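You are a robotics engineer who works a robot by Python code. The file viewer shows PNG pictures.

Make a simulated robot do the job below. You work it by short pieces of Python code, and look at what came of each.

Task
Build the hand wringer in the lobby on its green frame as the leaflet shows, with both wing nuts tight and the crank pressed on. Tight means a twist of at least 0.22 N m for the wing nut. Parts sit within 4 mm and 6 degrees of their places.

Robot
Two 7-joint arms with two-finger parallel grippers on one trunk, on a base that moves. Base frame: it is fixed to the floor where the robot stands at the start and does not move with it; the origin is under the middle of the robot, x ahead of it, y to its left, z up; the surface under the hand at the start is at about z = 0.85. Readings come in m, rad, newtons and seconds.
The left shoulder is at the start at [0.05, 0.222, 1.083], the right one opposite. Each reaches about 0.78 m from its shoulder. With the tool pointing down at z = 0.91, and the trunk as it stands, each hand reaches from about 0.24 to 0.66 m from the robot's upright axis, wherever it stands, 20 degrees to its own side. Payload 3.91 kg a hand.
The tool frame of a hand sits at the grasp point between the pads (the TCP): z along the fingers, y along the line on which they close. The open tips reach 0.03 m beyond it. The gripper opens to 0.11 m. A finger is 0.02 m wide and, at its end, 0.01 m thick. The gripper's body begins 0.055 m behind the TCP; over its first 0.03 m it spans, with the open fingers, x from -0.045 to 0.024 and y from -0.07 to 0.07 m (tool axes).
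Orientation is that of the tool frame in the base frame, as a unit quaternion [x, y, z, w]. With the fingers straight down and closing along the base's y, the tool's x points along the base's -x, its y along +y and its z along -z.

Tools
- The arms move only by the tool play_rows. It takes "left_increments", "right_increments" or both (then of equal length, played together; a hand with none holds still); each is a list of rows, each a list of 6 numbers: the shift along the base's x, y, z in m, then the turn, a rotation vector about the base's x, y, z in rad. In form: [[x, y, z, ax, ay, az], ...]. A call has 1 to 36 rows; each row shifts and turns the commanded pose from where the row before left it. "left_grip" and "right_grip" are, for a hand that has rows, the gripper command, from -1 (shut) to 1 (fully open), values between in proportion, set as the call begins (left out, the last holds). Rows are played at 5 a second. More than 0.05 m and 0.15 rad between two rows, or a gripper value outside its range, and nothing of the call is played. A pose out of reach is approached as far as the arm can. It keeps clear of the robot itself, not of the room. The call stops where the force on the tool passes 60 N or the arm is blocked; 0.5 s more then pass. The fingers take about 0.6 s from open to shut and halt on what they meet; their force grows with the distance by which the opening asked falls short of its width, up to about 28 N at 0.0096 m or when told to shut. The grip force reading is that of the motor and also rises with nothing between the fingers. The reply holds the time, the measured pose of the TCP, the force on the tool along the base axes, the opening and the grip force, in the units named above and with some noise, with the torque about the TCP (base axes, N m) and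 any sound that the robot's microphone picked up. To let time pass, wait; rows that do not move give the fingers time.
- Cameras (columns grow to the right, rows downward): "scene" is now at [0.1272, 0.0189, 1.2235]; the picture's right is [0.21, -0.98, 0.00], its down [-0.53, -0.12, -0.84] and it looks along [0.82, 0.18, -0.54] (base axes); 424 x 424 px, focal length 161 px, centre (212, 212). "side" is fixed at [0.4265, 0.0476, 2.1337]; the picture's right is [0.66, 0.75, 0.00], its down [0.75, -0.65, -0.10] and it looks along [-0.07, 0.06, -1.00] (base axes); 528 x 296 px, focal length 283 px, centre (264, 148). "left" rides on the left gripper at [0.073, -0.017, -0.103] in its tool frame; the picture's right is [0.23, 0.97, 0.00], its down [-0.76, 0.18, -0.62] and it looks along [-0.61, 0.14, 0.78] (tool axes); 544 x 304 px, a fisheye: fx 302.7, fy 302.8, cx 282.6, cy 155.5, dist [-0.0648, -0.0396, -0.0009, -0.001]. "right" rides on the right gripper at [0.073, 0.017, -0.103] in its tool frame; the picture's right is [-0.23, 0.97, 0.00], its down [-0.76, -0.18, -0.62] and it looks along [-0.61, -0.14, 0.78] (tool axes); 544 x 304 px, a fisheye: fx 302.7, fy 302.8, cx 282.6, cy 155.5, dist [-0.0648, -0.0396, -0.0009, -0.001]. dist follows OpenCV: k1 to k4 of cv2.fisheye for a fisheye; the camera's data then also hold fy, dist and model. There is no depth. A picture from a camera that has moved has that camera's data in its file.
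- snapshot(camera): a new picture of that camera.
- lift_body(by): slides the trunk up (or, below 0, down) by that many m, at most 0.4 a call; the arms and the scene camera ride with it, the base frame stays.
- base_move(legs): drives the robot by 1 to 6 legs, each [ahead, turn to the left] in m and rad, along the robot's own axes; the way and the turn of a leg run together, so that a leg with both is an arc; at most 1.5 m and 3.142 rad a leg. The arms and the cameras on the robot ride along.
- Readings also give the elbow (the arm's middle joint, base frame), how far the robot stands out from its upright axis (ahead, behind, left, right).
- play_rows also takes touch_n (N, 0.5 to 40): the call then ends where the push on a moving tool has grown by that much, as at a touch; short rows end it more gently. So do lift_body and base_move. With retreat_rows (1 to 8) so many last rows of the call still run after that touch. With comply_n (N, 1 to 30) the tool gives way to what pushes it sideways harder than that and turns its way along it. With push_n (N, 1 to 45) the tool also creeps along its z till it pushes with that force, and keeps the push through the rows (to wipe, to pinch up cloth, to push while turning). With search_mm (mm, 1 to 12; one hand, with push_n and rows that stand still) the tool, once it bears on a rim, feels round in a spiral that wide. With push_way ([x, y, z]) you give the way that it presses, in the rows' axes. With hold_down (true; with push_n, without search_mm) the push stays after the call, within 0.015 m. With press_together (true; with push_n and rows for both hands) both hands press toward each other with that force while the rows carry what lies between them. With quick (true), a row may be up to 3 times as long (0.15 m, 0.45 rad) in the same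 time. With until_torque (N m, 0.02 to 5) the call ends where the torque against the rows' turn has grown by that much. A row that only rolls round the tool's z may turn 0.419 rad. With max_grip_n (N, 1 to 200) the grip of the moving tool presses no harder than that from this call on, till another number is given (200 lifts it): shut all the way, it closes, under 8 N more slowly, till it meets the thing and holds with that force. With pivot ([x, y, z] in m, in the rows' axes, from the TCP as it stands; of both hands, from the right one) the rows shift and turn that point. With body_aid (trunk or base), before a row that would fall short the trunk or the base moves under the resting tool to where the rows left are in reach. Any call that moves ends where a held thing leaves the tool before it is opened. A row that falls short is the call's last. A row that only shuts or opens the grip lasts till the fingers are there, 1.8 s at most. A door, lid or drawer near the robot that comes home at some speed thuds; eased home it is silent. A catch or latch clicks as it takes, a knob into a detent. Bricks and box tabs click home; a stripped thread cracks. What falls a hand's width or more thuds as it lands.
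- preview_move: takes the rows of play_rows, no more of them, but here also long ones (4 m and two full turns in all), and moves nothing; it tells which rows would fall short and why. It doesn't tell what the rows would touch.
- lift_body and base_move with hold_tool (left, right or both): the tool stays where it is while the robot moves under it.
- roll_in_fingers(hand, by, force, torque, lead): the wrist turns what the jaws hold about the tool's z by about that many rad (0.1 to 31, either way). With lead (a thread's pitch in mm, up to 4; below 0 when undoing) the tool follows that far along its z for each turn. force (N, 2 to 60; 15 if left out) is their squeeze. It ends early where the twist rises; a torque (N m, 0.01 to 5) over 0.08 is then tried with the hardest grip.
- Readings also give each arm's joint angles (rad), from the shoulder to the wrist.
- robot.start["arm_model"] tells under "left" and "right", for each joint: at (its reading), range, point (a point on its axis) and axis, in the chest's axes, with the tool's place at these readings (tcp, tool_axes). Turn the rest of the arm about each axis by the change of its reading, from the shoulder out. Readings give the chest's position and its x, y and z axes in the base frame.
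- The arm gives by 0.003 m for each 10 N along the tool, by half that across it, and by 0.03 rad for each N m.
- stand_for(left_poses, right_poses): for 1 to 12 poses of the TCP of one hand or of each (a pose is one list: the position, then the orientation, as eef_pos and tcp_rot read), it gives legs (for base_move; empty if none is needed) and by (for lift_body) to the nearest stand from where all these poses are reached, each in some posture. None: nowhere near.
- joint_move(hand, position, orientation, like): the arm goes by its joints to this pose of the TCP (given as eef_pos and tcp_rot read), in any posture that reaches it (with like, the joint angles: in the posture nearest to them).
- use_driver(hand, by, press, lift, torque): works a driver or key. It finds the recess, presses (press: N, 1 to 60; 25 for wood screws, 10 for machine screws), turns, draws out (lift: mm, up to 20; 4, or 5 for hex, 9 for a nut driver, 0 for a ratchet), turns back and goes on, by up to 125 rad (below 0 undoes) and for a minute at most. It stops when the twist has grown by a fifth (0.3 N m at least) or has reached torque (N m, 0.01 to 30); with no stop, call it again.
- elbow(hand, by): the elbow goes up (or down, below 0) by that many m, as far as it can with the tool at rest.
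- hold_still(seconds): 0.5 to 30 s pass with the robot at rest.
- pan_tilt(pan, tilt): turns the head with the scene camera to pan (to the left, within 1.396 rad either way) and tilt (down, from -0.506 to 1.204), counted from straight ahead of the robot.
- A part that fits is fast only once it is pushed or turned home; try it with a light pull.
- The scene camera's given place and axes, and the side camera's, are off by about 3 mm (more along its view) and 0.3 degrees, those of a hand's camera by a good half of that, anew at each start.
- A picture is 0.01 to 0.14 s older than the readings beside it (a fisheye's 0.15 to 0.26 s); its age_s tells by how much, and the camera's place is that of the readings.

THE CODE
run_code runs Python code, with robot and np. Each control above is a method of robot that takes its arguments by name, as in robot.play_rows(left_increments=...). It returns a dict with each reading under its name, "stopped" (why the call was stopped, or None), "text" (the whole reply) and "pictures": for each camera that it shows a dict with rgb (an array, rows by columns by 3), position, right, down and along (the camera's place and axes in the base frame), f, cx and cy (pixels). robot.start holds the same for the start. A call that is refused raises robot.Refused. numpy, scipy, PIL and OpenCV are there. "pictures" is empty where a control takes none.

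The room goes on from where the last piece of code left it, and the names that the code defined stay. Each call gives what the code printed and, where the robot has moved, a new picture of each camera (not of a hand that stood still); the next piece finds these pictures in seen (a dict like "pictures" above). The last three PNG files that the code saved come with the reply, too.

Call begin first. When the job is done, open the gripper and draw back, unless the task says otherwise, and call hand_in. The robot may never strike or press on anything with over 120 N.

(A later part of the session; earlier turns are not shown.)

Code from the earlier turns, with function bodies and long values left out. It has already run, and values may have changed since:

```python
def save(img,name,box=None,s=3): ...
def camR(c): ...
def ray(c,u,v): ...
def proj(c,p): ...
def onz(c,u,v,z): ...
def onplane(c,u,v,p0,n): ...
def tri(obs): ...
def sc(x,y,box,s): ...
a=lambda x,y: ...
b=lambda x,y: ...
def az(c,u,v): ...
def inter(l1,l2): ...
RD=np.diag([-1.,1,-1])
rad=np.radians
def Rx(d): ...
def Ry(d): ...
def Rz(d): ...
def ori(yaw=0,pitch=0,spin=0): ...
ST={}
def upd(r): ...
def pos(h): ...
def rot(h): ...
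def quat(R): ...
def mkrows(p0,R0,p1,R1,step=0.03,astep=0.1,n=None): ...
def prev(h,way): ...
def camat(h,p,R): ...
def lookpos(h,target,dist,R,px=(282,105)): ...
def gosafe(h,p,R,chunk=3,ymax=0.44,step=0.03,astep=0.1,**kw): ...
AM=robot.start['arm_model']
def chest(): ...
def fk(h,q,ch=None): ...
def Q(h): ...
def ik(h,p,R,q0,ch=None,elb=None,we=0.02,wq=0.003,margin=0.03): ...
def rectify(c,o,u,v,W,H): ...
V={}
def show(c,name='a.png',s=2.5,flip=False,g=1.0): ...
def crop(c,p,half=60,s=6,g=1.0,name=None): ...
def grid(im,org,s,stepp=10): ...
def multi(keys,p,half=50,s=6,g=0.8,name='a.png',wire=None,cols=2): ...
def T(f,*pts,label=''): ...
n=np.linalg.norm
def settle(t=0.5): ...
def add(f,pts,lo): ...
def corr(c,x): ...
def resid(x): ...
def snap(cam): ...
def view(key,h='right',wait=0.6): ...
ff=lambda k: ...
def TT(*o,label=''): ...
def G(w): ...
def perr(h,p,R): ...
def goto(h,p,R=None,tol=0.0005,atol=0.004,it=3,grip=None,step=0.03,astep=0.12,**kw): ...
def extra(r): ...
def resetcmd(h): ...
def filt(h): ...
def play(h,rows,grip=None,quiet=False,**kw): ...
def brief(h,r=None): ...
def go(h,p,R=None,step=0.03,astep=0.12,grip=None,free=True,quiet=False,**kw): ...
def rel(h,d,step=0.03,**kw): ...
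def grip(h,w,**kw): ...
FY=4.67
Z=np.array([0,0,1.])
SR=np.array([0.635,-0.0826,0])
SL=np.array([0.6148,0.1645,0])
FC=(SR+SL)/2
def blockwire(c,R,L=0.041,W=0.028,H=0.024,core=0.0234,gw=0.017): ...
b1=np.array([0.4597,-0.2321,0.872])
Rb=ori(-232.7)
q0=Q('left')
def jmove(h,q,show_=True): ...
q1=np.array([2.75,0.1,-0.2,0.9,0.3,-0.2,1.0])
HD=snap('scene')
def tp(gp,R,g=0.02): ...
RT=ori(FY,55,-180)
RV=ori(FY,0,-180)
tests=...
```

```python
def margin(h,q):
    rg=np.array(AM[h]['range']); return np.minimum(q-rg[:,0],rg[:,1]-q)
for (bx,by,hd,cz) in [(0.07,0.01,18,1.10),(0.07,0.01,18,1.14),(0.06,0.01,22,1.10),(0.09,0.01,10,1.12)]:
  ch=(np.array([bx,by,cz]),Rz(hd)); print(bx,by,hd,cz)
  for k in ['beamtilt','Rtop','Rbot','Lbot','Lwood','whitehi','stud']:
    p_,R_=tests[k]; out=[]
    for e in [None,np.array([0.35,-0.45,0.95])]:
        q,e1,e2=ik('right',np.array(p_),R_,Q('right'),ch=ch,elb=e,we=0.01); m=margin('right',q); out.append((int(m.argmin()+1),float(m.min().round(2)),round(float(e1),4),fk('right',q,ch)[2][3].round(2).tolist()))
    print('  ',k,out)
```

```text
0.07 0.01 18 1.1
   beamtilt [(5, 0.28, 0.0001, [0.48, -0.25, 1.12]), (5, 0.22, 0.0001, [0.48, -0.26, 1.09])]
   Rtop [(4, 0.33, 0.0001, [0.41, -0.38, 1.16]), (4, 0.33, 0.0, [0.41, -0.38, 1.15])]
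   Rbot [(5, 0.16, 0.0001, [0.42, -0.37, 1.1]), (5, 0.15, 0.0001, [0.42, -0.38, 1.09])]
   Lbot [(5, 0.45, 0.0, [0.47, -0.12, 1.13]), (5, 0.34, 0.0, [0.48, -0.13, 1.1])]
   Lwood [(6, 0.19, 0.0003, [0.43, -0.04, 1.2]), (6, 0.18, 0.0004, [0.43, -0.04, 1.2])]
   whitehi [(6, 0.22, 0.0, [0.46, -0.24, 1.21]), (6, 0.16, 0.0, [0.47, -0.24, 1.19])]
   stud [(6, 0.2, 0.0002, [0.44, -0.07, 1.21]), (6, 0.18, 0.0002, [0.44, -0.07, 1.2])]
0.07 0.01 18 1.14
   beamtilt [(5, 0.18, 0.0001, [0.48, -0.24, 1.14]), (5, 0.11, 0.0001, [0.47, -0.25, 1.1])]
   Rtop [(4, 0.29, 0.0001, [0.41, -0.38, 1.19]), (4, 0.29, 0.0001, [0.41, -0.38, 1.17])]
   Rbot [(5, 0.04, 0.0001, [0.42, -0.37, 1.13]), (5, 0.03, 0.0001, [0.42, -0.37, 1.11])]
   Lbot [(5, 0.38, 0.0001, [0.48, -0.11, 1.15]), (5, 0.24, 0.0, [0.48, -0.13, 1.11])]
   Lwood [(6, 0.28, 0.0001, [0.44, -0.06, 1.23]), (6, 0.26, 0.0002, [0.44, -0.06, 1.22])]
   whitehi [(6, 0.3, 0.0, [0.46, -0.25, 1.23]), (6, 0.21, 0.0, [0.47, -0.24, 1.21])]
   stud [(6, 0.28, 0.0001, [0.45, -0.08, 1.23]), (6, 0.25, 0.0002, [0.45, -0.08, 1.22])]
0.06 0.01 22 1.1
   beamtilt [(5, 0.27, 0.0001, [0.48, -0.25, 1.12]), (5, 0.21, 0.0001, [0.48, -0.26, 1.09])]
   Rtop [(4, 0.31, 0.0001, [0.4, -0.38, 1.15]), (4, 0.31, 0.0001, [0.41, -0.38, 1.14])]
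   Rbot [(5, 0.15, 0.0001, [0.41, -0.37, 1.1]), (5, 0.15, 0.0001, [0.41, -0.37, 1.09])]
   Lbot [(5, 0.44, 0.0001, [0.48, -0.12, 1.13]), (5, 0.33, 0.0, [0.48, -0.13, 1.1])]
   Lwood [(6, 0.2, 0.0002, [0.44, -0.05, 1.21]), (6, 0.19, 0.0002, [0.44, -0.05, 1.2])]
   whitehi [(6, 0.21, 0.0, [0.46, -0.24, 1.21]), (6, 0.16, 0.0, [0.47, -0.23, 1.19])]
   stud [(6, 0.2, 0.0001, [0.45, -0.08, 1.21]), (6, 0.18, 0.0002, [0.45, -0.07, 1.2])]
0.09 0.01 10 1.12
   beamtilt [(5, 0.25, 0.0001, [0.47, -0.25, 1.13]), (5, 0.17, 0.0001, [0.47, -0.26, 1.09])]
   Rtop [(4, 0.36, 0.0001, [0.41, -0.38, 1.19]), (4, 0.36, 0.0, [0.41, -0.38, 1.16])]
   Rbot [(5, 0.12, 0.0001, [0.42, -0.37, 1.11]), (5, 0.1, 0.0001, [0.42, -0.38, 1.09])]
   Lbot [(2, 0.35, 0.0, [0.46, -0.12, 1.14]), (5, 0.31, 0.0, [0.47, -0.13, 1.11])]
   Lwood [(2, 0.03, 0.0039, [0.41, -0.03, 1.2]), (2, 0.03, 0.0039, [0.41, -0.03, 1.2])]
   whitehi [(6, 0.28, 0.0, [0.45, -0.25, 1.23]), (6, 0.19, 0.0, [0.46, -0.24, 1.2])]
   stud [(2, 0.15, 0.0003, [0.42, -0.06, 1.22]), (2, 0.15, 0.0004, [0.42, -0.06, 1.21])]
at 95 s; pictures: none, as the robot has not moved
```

```python
go('right',[0.44,-0.16,1.13],ori(0,0,-180))
r=upd(robot.lift_body(by=0.02)); extra(r)
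r=upd(robot.base_move(legs=[[0.076,0.384]])); extra(r); settle(); resetcmd('right'); resetcmd('left')
print(ST['robot x, y, heading'],ST['chest position'],ST['chest axes'],ST['stands out']); brief('right')
upd(robot.pan_tilt(pan=-0.35,tilt=0.6))
go('right',[0.575,-0.085,1.09],ori(5,50,-180)); view('fr4')
def framewire(SR,SL):
    d=SL-SR; d/=n(d); x=np.array([d[1],-d[0],0]); segs=[]
    for S,sg in((SR,1),(SL,-1)):
        for o in(-0.0195,0.0195):
            c=S+o*x; sq=np.array([c+a*0.0075*x+b*0.0075*d for a,b in[(1,1),(1,-1),(-1,-1),(-1,1),(1,1)]])
            segs.append(sq+1.009*Z); segs+= [np.array([s+1.009*Z,s+0.898*Z]) for s in sq[:4]]
        c=S+sg*0.0195*x; segs.append(np.array([c+1.012*Z,c+1.042*Z]))
    return segs
go('right',[0.555,0.16,1.09],ori(5,50,-180)); view('fl1')
go('right',[0.59,0.13,1.10],ori(15,30,-180)); view('fl2')
fa=multi(['fl1','fl2'],SL+1.0*Z,half=70,s=5,g=0.6,name='a.png')
multi(['fl1','fl2'],SL+1.0*Z,half=70,s=5,g=0.6,name='b.png',wire=framewire(SR,SL))
multi(['fr1','fr4'],SR+1.0*Z,half=70,s=5,g=0.6,name='c.png',wire=framewire(SR,SL))
```

```text
r t 96.9 p [ 0.4391 -0.1585  1.1281] dcmd [-0.7  1.2 -1.5] z [-0.002  0.    -1.   ] y [-0.004 -1.     0.   ] F [0.1, -0.1, 0.4] T [0.0, 0.02, -0.02] w 0.0553 0.1 elb [0.2617, -0.3721, 1.2316] 
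[0.0754, 0.0152, 0.395] [0.0735, 0.0158, 1.1028] [[0.9232, 0.3844, 0.0], [-0.3844, 0.9232, 0.0], [0.0, 0.0, 1.0]] [0.541, 0.293, 0.301, 0.435]
r t 100.4 p [0.5407 0.0381 1.149 ] dcmd [0. 0. 0.] z [-0.002 -0.    -1.   ] y [ 0.384 -0.923 -0.   ] F [-0.4, -0.6, -0.2] T [-0.01, -0.03, -0.05] w 0.0553 0.1 elb [0.4589, -0.226, 1.2551] 
r t 104.3 p [ 0.5764 -0.0844  1.0903] dcmd [0.7 0.3 0.1] z [ 0.76   0.072 -0.646] y [ 0.093 -0.996 -0.001] F [0.2, -0.1, 0.9] T [-0.03, -0.02, -0.04] w 0.0553 0.0 elb [0.4023, -0.383, 1.1799] 
r t 107.6 p [0.556  0.1582 1.0882] dcmd [ 0.7 -1.2 -1.2] z [ 0.762  0.065 -0.645] y [ 0.084 -0.996 -0.001] F [-0.5, 0.6, 0.0] T [-0.01, -0.04, -0.02] w 0.0553 0.1 elb [0.4657, -0.1331, 1.249] 
r t 109.9 p [0.591  0.1304 1.1008] dcmd [0.8 0.3 0.6] z [ 0.483  0.133 -0.865] y [ 0.258 -0.966 -0.005] F [0.1, 0.4, 0.1] T [0.05, -0.02, -0.01] w 0.0553 0.0 elb [0.4775, -0.1793, 1.2325]
at 110 s; pictures: scene, right, left, side, a.png, b.png, c.png
```

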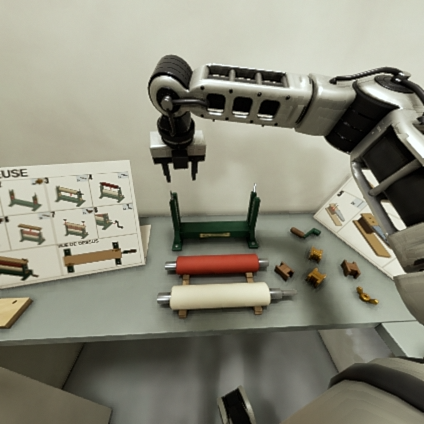

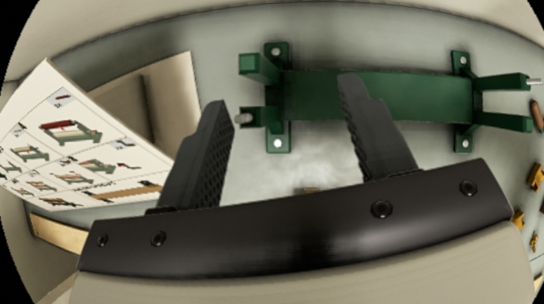

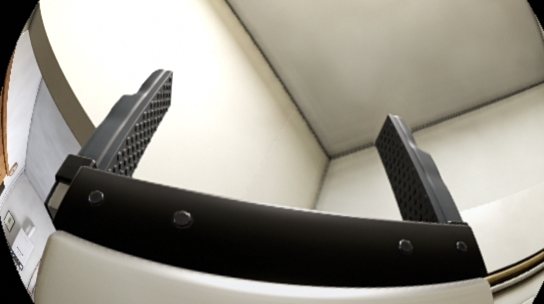

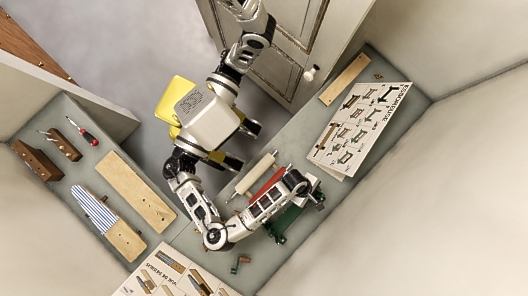

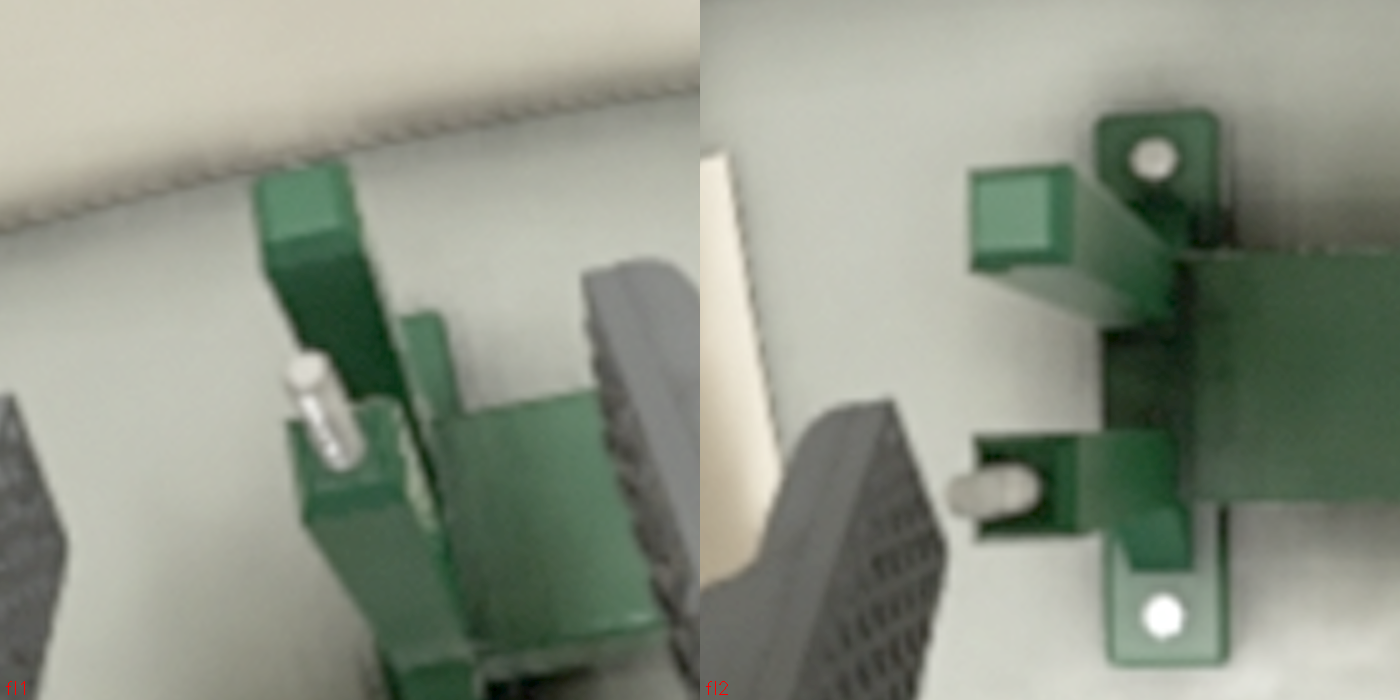

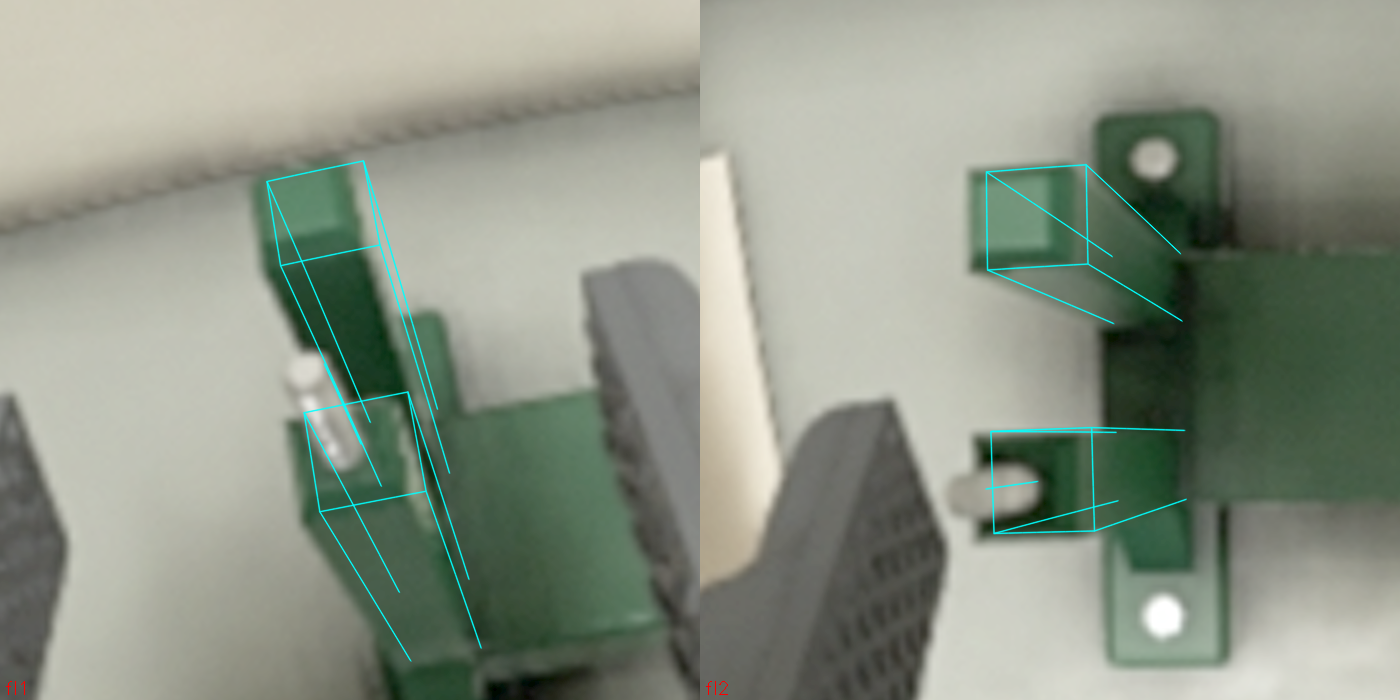

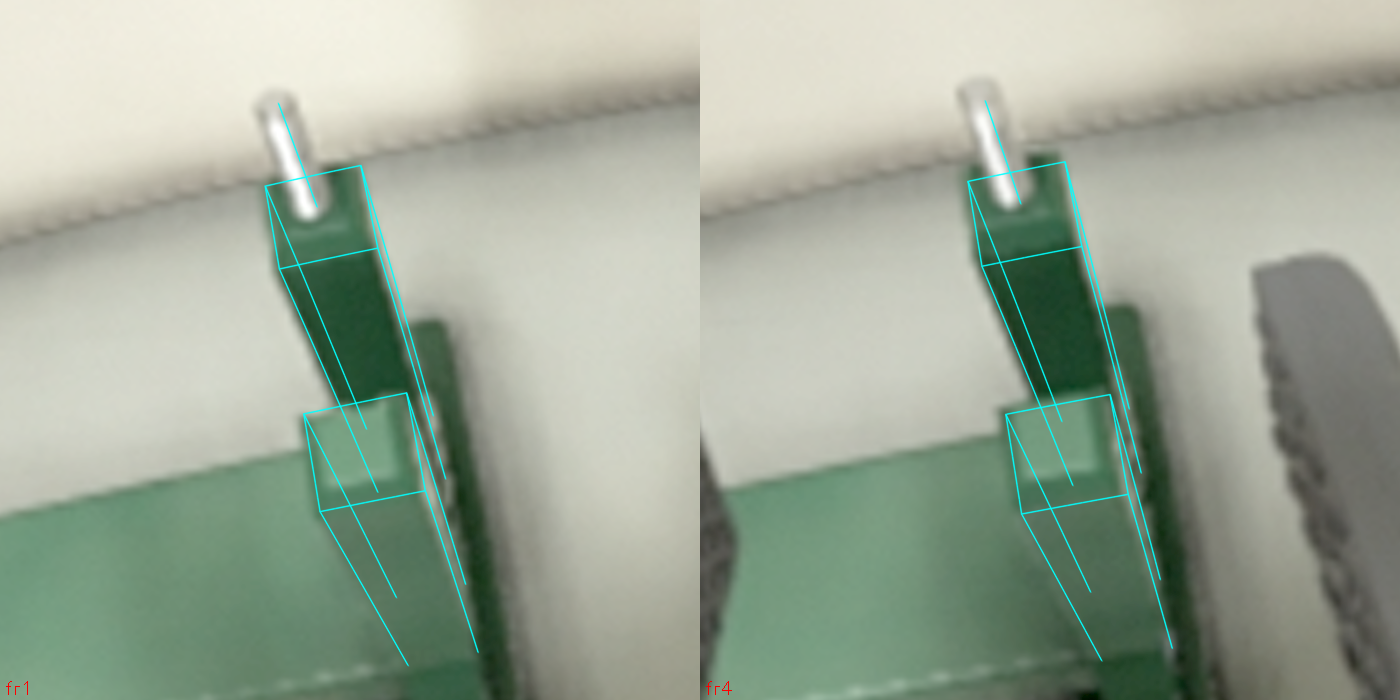

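```python
pp=[onz(*fa(*x),1.009) for x in[(266,273),(361,253),(287,424),(304,519),(406,496),(970,170),(1072,166),(971,271),(1074,267),(975,437),(1077,435),(975,540),(1078,535)]]
pp=np.array(pp); print(pp); 
print('fl2 centre',pp[5:].mean(0))
T(fa,(308,368),(966,497),label='stud L')
T(fa,(266,273),(971,271),label='corner')
T(fa,(442,418),(1192,256),label='beam rear'); T(fa,(478,655),(1196,498),label='beam front')
SL=np.r_[pp[5:].mean(0)[:2],0]; SR=SR+[0.0005,0.0004,0]; FC=(SR+SL)/2; d=SL-SR; print(SL,SR,n(d),np.degrees(np.arctan2(-d[0],d[1])))
go('right',[0.52,-0.05,1.11],RV)
go('right',[b1[0],b1[1],1.0],Rb); go('right',[b1[0],b1[1],0.915],Rb); view('g1')
f=multi(['g1'],b1,half=100,s=4,wire=blockwire(b1,Rz(-52.7)),cols=1)
```

```text
[[0.6252 0.1751 1.009 ]
 [0.6263 0.1609 1.009 ]
 [0.6008 0.1735 1.009 ]
 [0.5864 0.172  1.009 ]
 [0.5881 0.1576 1.009 ]
 [0.6413 0.1766 1.009 ]
 [0.642  0.1612 1.009 ]
 [0.6259 0.1754 1.009 ]
 [0.6268 0.16   1.009 ]
 [0.6013 0.1733 1.009 ]
 [0.6022 0.1581 1.009 ]
 [0.5861 0.1725 1.009 ]
 [0.5877 0.1571 1.009 ]]
fl2 centre [0.6142 0.1668 1.009 ]
stud L [0.5943 0.1647 1.0438] [[-0.2, -0.0], [0.2, 0.1]]
corner [0.626  0.1756 1.0075] [[-0.3, -0.0], [0.2, 0.1]]
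beam rear [0.6429 0.1582 0.8899] [[0.6, 0.1], [-0.6, -0.2]]
beam front [0.5886 0.1549 0.8884] [[1.1, 0.2], [-1.0, -0.3]]
[0.6142 0.1668 0.    ] [ 0.6355 -0.0822  0.    ] 0.2498904164777763 4.895617254245562
r t 112.8 p [ 0.521  -0.0481  1.1105] dcmd [0.8 1.5 0.4] z [-0.     0.002 -1.   ] y [ 0.082 -0.997 -0.002] F [0.8, -0.4, -0.3] T [-0.01, 0.01, 0.01] w 0.0553 0.0 elb [0.4486, -0.3107, 1.2068] 
r t 115.5 p [ 0.4605 -0.2345  0.9994] dcmd [ 0.6 -1.9 -0.5] z [-0.003 -0.001 -1.   ] y [-0.798 -0.602  0.003] F [-0.4, 0.9, 0.5] T [-0.01, -0.03, -0.01] w 0.0553 0.0 elb [0.302, -0.4545, 1.0906] 
r t 117.0 p [ 0.4603 -0.2323  0.9167] dcmd [ 0.5 -0.2  1.4] z [ 0. -0. -1.] y [-0.798 -0.602  0.   ] F [0.4, 0.4, 0.2] T [0.02, -0.05, -0.02] w 0.0553 0.0 elb [0.2828, -0.4578, 1.0808]
at 118 s; pictures: scene, right, side, a.png
```

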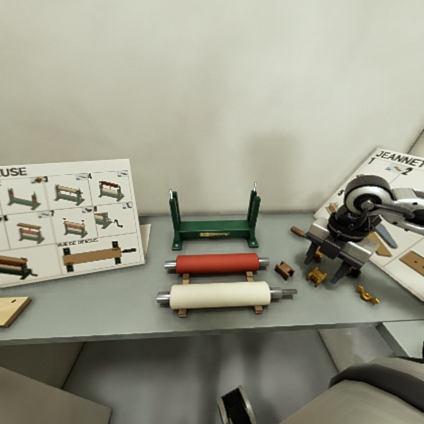

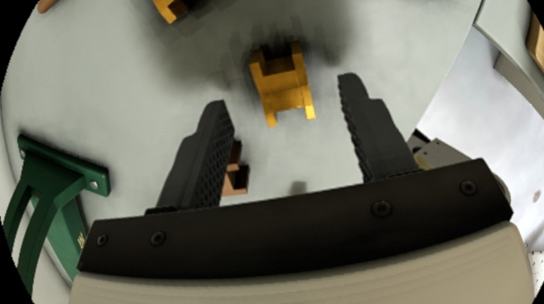

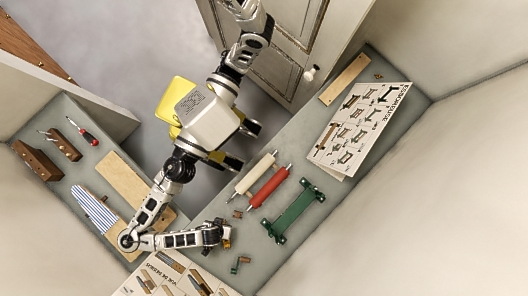

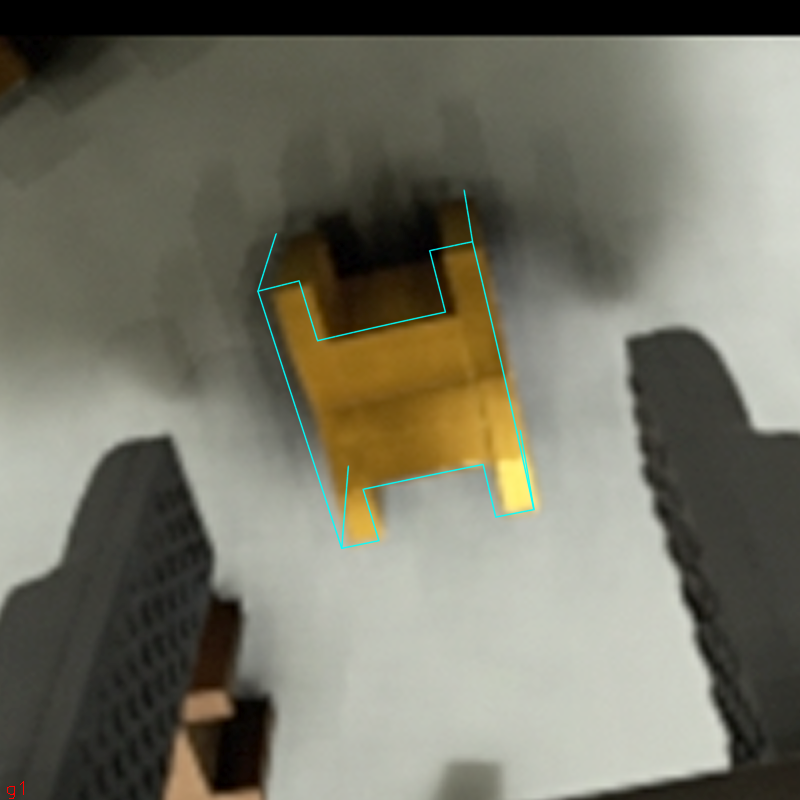

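```python
FY=4.9; FX=np.array([np.cos(rad(FY)),np.sin(rad(FY)),0]); FYv=np.array([-FX[1],FX[0],0]); RT=ori(FY,55,-180); RV=ori(FY,0,-180)
go('right',np.r_[b1[:2],0.885]+0.001*Rb[:,1],Rb,step=0.01,touch_n=5)
grip('right',0,max_grip_n=22)
rel('right',[0,0,0.05],step=0.015); view('h1')
show(V['h1'],'a.png',g=.8)
```

```text
r t 121.3 p [ 0.4584 -0.2322  0.8857] dcmd [-0.4  0.4  0.6] z [-0.002  0.001 -1.   ] y [-0.798 -0.602  0.001] F [1.0, 0.1, -1.0] T [-0.03, -0.01, -0.01] w 0.0553 0.1 elb [0.2791, -0.4582, 1.0825] 
  >> left_mean force: [0.07, -0.19, -0.06] | right_mean force: [-0.13, -0.22, -0.17]
r t 123.1 p [ 0.4583 -0.2323  0.8858] dcmd [-0.5  0.3  0.7] z [-0.003 -0.001 -1.   ] y [-0.798 -0.602  0.003] F [0.0, -0.4, -0.6] T [-0.03, 0.03, -0.03] w 0.027 23.7 elb [0.2791, -0.4582, 1.0825] 
r t 124.8 p [ 0.4586 -0.2315  0.9337] dcmd [-0.2  0.9 -1.2] z [-0.001 -0.002 -1.   ] y [-0.798 -0.602  0.002] F [-0.1, 0.1, -1.8] T [0.0, -0.02, 0.01] w 0.027 22.9 elb [0.2869, -0.4571, 1.0772]
at 125 s; pictures: scene, right, side, a.png
```

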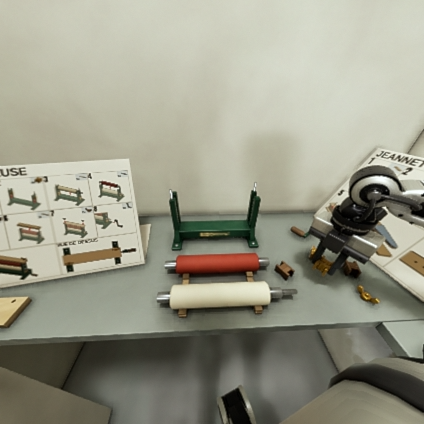

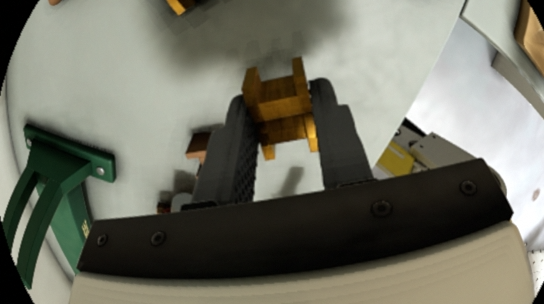

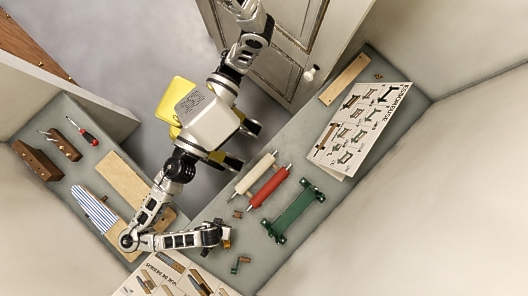

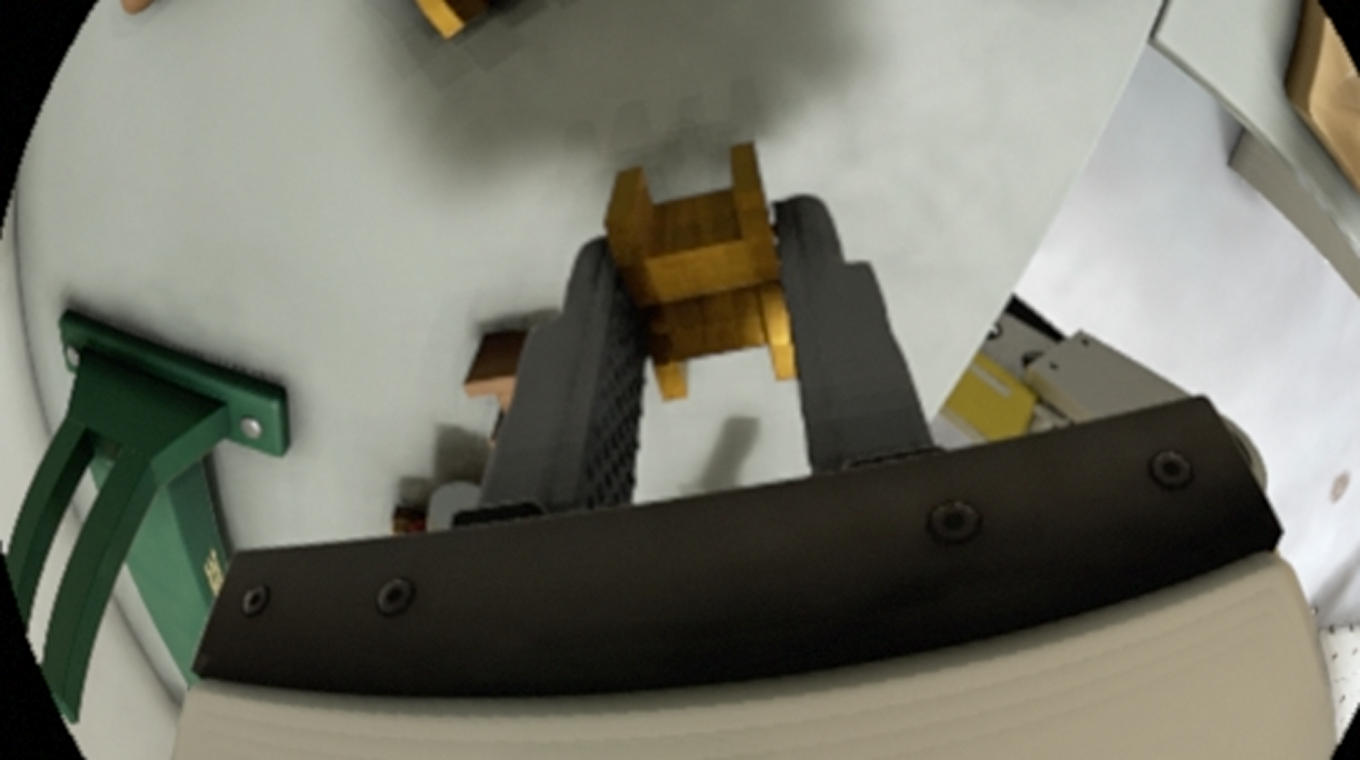

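```python
print('wall',[onz(*ff('fr1')(x,y),0.85) for x,y in[(500,187),(900,97),(1150,75)]])
go('right',[0.46,-0.21,1.0],RV,free=False,quiet=True)
go('right',[0.50,0.033,1.0],RV,free=False,quiet=True)
go('right',FC+0.99*Z,RV,free=False,quiet=True)
go('right',FC+0.94*Z,RV); view('h2')
play('right',[[0,0,-0.002,0,0,0]]*12,touch_n=2.5); settle(); brief('right'); view('h3')
show(V['h3'],'a.png',g=.8)
```

```text
wall [array([0.7488, 0.0693, 0.85  ]), array([ 0.7685, -0.1645,  0.85  ]), array([ 0.7833, -0.3352,  0.85  ])]
  >> stopped in row 6 (right hand): the held thing left the tool; the commanded pose is now the measured one
r t 131.7 p [0.6254 0.0438 0.9387] dcmd [ 0.3  0.8 -0.6] z [-0.     0.002 -1.   ] y [ 0.094 -0.996 -0.002] F [0.7, -0.5, 0.2] T [0.01, 0.0, 0.02] w 0.0 17.6 elb [0.499, -0.2125, 1.1381] 
  >> stopped in row 10 (right hand): the force on the tool changed by as much as was asked; the commanded pose now lies on the row's line, as far along as the tool got
r t 134.8 p [0.6236 0.042  0.9259] dcmd [0. 0. 0.] z [-0.     0.002 -1.   ] y [ 0.094 -0.996 -0.002] F [-0.4, 0.3, 0.8] T [0.0, -0.03, -0.01] w 0.0 17.6 elb [0.4984, -0.2165, 1.1349] STOP
r t 135.3 p [0.6242 0.0436 0.9255] dcmd [ 0.6  1.6 -0.4] z [-0.     0.002 -1.   ] y [ 0.094 -0.996 -0.002] F [-0.2, -0.5, 0.0] T [-0.01, 0.0, 0.01] w 0.0 17.9 elb [0.4984, -0.2165, 1.1349]
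at 136 s; pictures: scene, right, side, a.png
```

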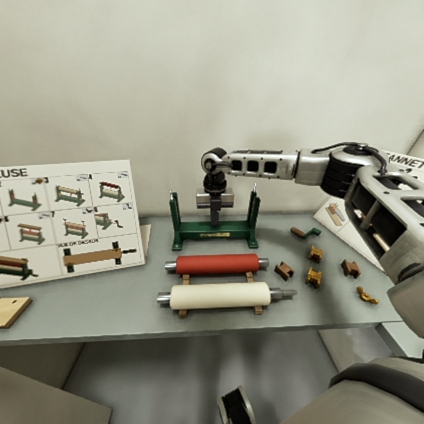

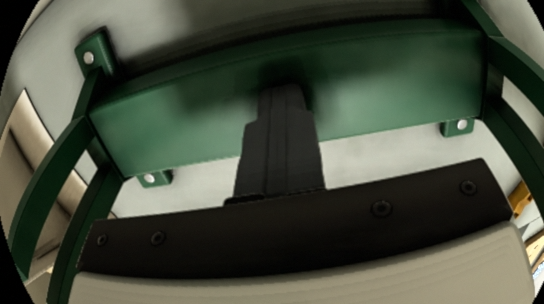

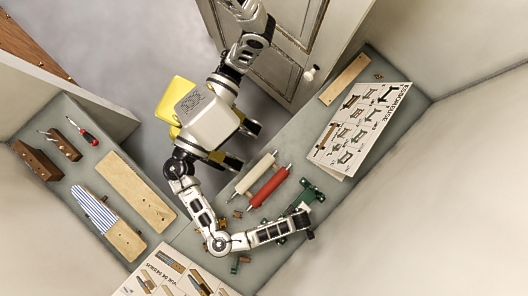

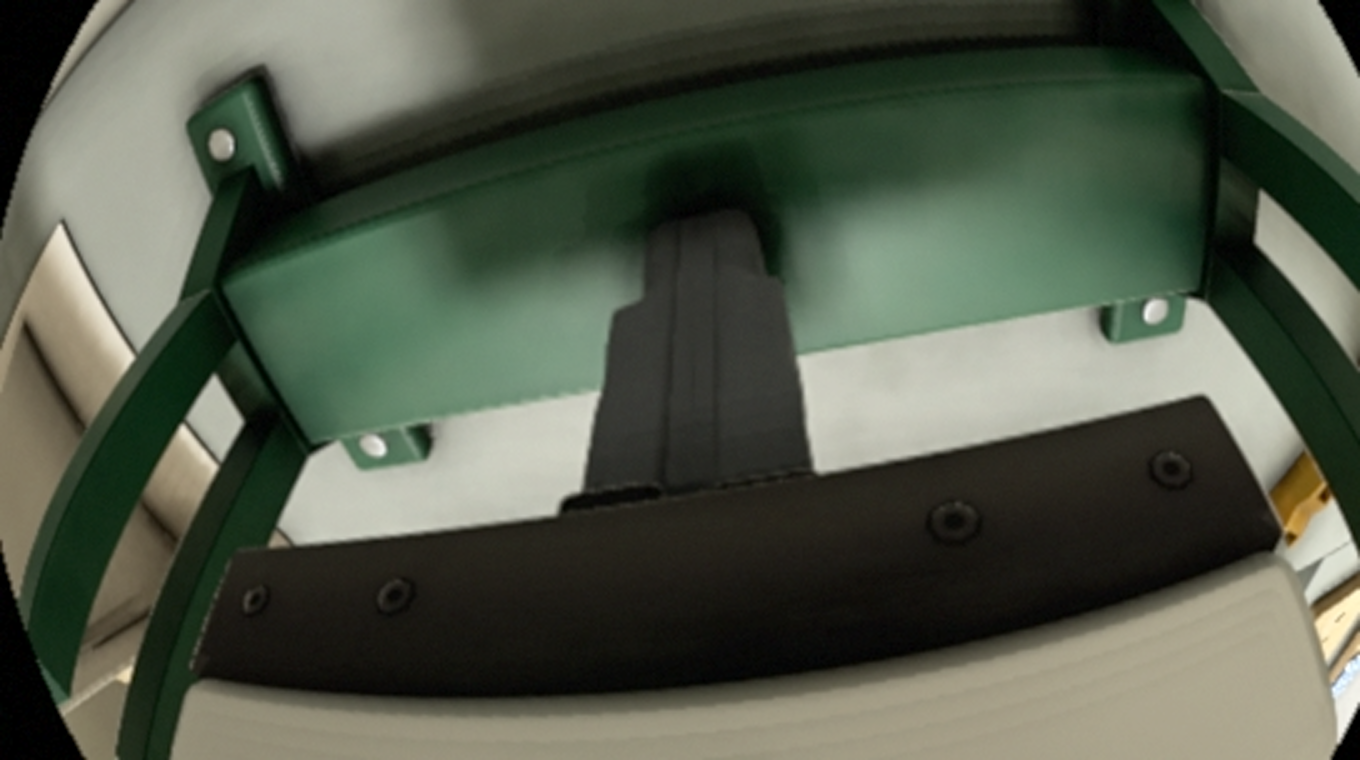

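```python
c=V['h1']; 
def fingerwire(c,w):
    segs=[]
    for sg in(-1,1):
        for z in(0,0.01,0.02,0.03): segs.append(np.array([[-0.01,sg*w/2,z],[0.01,sg*w/2,z]])@c['R'].T+c['tcp'])
    return segs
f=multi(['h1'],c['tcp']+c['R']@[0,0,0.02],half=80,s=7,g=0.5,wire=blockwire(c['tcp']+c['R']@[0,0,0.0138],c['R']@RD)+fingerwire(c,0.027),cols=1,name='a.png')
rel('right',[0,0,0.07],free=False,quiet=True,grip=G(0.06))
go('right',[0.50,0.033,1.0],RV,free=False,quiet=True)
go('right',[0.50,-0.23,0.99],ori(5,15,-180)); view('d1'); show(V['d1'],'b.png',g=.8)
```

```text
r t 141.6 p [ 0.4974 -0.2292  0.9914] dcmd [-1.3  0.4  0.7] z [ 0.257  0.029 -0.966] y [ 0.086 -0.996 -0.007] F [-0.5, 0.3, 0.1] T [0.01, -0.02, 0.01] w 0.0603 0.0 elb [0.286, -0.4575, 1.0897]
at 142 s; pictures: scene, right, side, a.png, b.png
```

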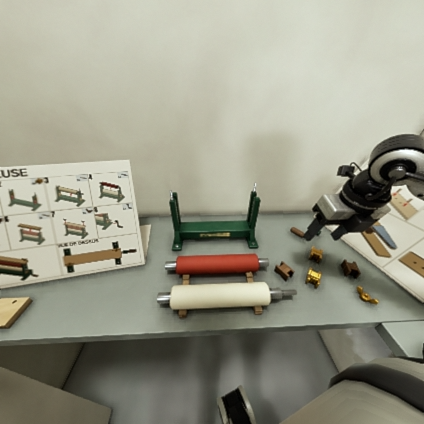

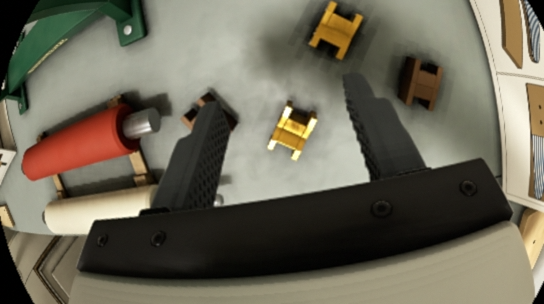

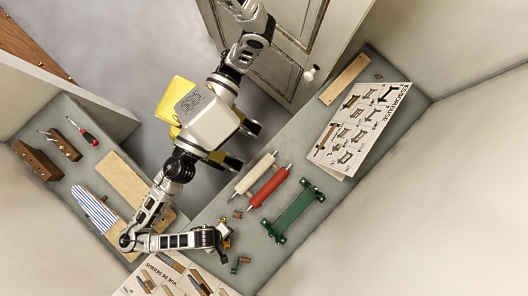

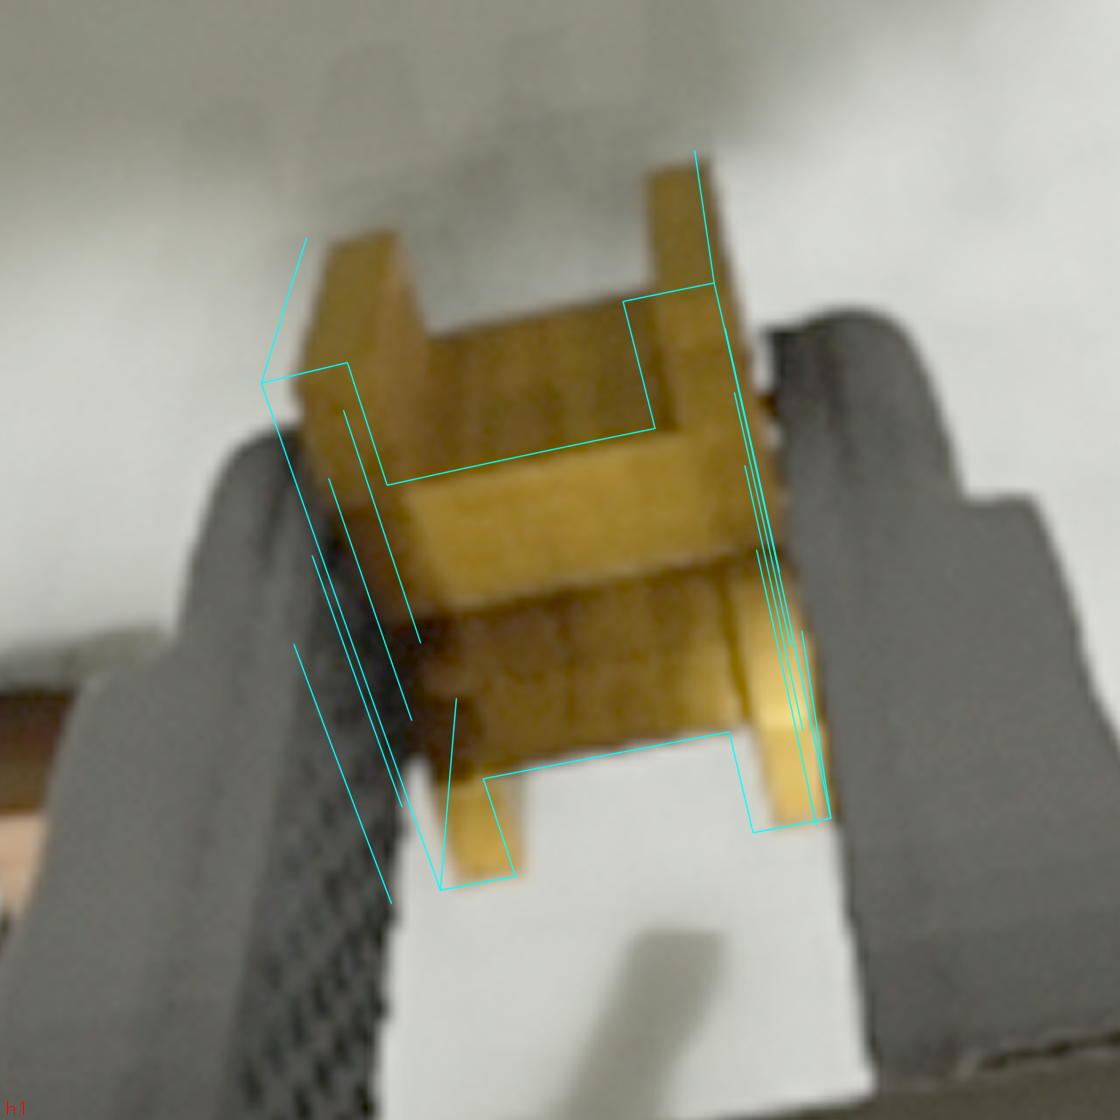

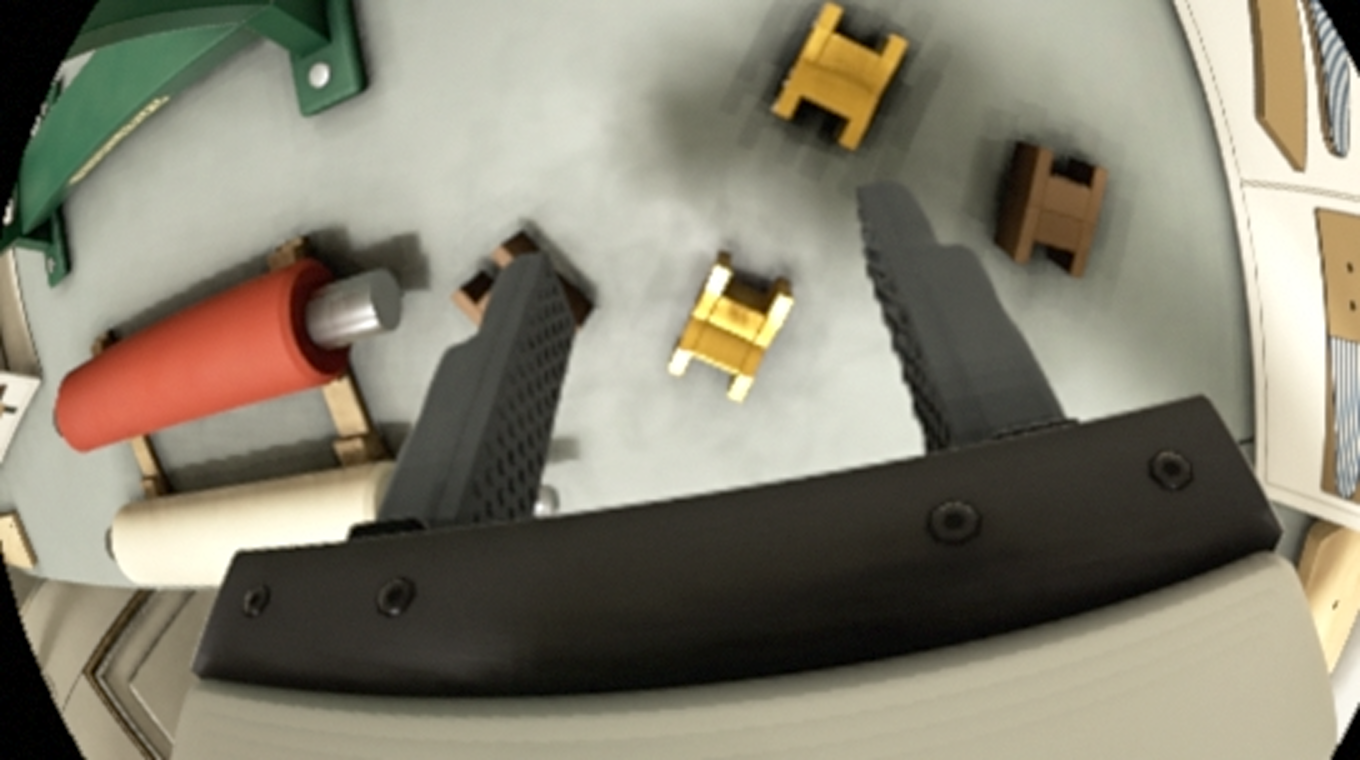

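```python
fa=multi(['d1'],[0.458,-0.232,0.865],half=45,s=6,g=0.8,name='a.png',cols=1)
fb=multi(['d1'],[0.541,-0.267,0.865],half=45,s=6,g=0.8,name='b.png',cols=1)
fc=multi(['d1'],[0.494,-0.339,0.865],half=45,s=6,g=0.6,name='c.png',cols=1)
```

```text
at 142 s; pictures: a.png, b.png, c.png
```

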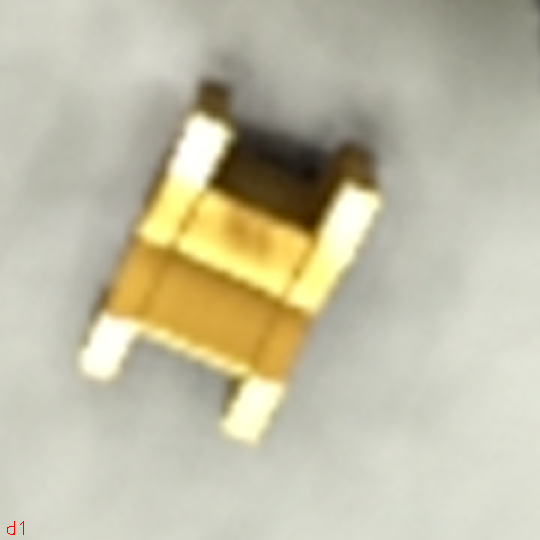

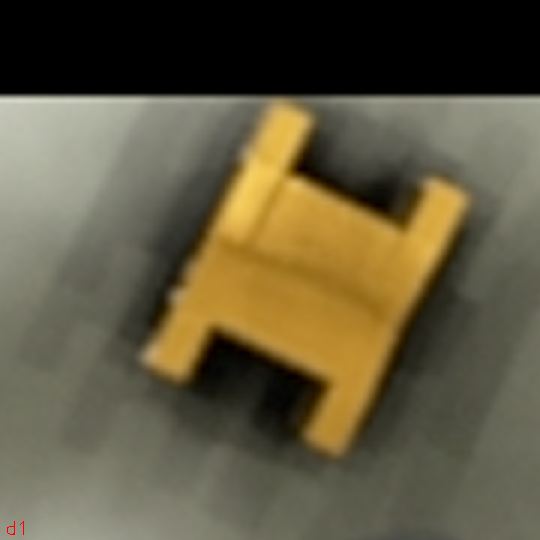

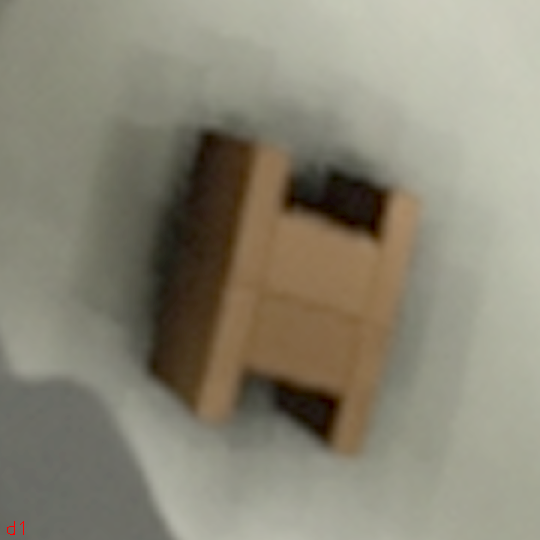

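```python
def blockpose(f,pts,z):
    p=np.array([onz(*f(*x),z) for x in pts])  # far-left, far-right, near-right, near-left
    d=p[0]+p[1]-p[2]-p[3]; e=p[0]+p[3]-p[1]-p[2]
    yaw=np.degrees(np.arctan2(d[1],d[0])); yaw2=np.degrees(np.arctan2(-e[0],e[1]))
    print('c',p.mean(0),'L,W',n(d)/2,n(e)/2,'yaw',yaw,yaw2); return p.mean(0),(2*yaw+yaw2)/3
b1,y1=blockpose(fa,[(196,112),(384,192),(256,446),(77,367)],0.8715)
b2,y2=blockpose(fb,[(277,97),(472,194),(341,460),(141,363)],0.8715)
w2,yw2=blockpose(fc,[(257,141),(422,196),(358,456),(195,415)],0.873)
Rb=ori(y1-180)
go('right',np.r_[b1[:2],0.93],Rb,grip=G(0.05))
go('right',np.r_[b1[:2],0.89],Rb,step=0.02); view('g2')
play('right',[[0,0,-0.0015,0,0,0]]*12,touch_n=2); settle(); brief('right')
rel('right',[0,0,0.001])
grip('right',0,max_grip_n=200); view('t0')
rel('right',[0,0,0.008]); view('t1'); view('t2',wait=3); brief('right'); view('t3',wait=5); brief('right')
c=V['t0']; multi(['t0','t1','t2','t3'],c['tcp']+c['R']@[0,0,0.02],half=70,s=4,g=0.6,name='a.png')
```

```text
c [ 0.4594 -0.2256  0.8715] L,W 0.04121680170934125 0.027677041850609124 yaw -31.806416183951796 -31.52320327099638
c [ 0.5405 -0.271   0.8715] L,W 0.04086803412400913 0.028263454505658207 yaw -32.448999460482305 -32.15054140318491
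c [ 0.4916 -0.3418  0.873 ] L,W 0.039796665957780294 0.027533023254520464 yaw -17.10553827635747 -16.46311383620805
r t 144.5 p [ 0.462  -0.2253  0.9298] dcmd [ 1.7  0.2 -0.1] z [-0.001 -0.002 -1.   ] y [-0.529 -0.849  0.002] F [-0.7, -0.5, -1.0] T [-0.01, 0.0, 0.02] w 0.0498 0.0 elb [0.2907, -0.4532, 1.0909] 
r t 145.8 p [ 0.4606 -0.2236  0.8886] dcmd [ 0.9  1.5 -1.1] z [-0.001 -0.002 -1.   ] y [-0.529 -0.849  0.002] F [-0.4, 0.5, -0.3] T [0.01, -0.02, 0.02] w 0.0498 0.1 elb [0.2897, -0.4552, 1.0929] 
  >> stopped in row 9 (right hand): the force on the tool changed by as much as was asked; the commanded pose now lies on the row's line, as far along as the tool got
r t 148.7 p [ 0.4621 -0.2243  0.8795] dcmd [0. 0. 0.] z [-0.001 -0.002 -1.   ] y [-0.529 -0.849  0.002] F [-0.6, 0.2, 0.9] T [0.0, 0.02, 0.01] w 0.0492 0.0 elb [0.292, -0.4547, 1.0911] STOP
r t 149.2 p [ 0.4616 -0.225   0.8801] dcmd [-0.5 -0.7  0.6] z [-0.001 -0.002 -1.   ] y [-0.529 -0.849  0.002] F [-0.1, 1.4, 0.1] T [0.01, 0.02, 0.0] w 0.0497 0.1 elb [0.2941, -0.4553, 1.0897] 
r t 150.1 p [ 0.461  -0.2243  0.8817] dcmd [-0.5  0.   0.6] z [-0.001 -0.002 -1.   ] y [-0.529 -0.849  0.002] F [0.1, -0.8, -0.5] T [-0.03, 0.0, 0.01] w 0.0497 0.0 elb [0.2941, -0.4553, 1.0897] 
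  >> left_mean force: [-0.2, -0.19, 0.05] | right_mean force: [-0.43, -0.18, 0.05]
r t 151.4 p [ 0.461  -0.2243  0.8817] dcmd [-0.5  0.   0.6] z [-0.001 -0.002 -1.   ] y [-0.529 -0.849  0.002] F [0.0, 0.3, 0.4] T [0.02, 0.02, 0.03] w 0.0272 28.6 elb [0.2941, -0.4553, 1.0897] 
r t 153.2 p [ 0.4621 -0.2252  0.8899] dcmd [ 0.4 -0.6  0.5] z [-0.001 -0.002 -1.   ] y [-0.529 -0.849  0.002] F [-0.3, 0.2, -0.6] T [-0.02, -0.01, -0.04] w 0.0272 28.3 elb [0.2892, -0.4562, 1.0897] 
r t 156.8 p [ 0.4621 -0.2252  0.8898] dcmd [ 0.4 -0.6  0.4] z [-0.001 -0.002 -1.   ] y [-0.529 -0.849  0.002] F [-0.5, -0.6, -0.3] T [0.02, 0.0, 0.01] w 0.0272 28.1 elb [0.2892, -0.4562, 1.0897] 
r t 161.8 p [ 0.4621 -0.2252  0.8898] dcmd [ 0.4 -0.6  0.4] z [-0.001 -0.002 -1.   ] y [-0.529 -0.849  0.002] F [0.3, 0.7, -1.2] T [0.02, 0.01, 0.0] w 0.0272 27.5 elb [0.2892, -0.4562, 1.0897]
at 162 s; pictures: scene, right, side, a.png
```

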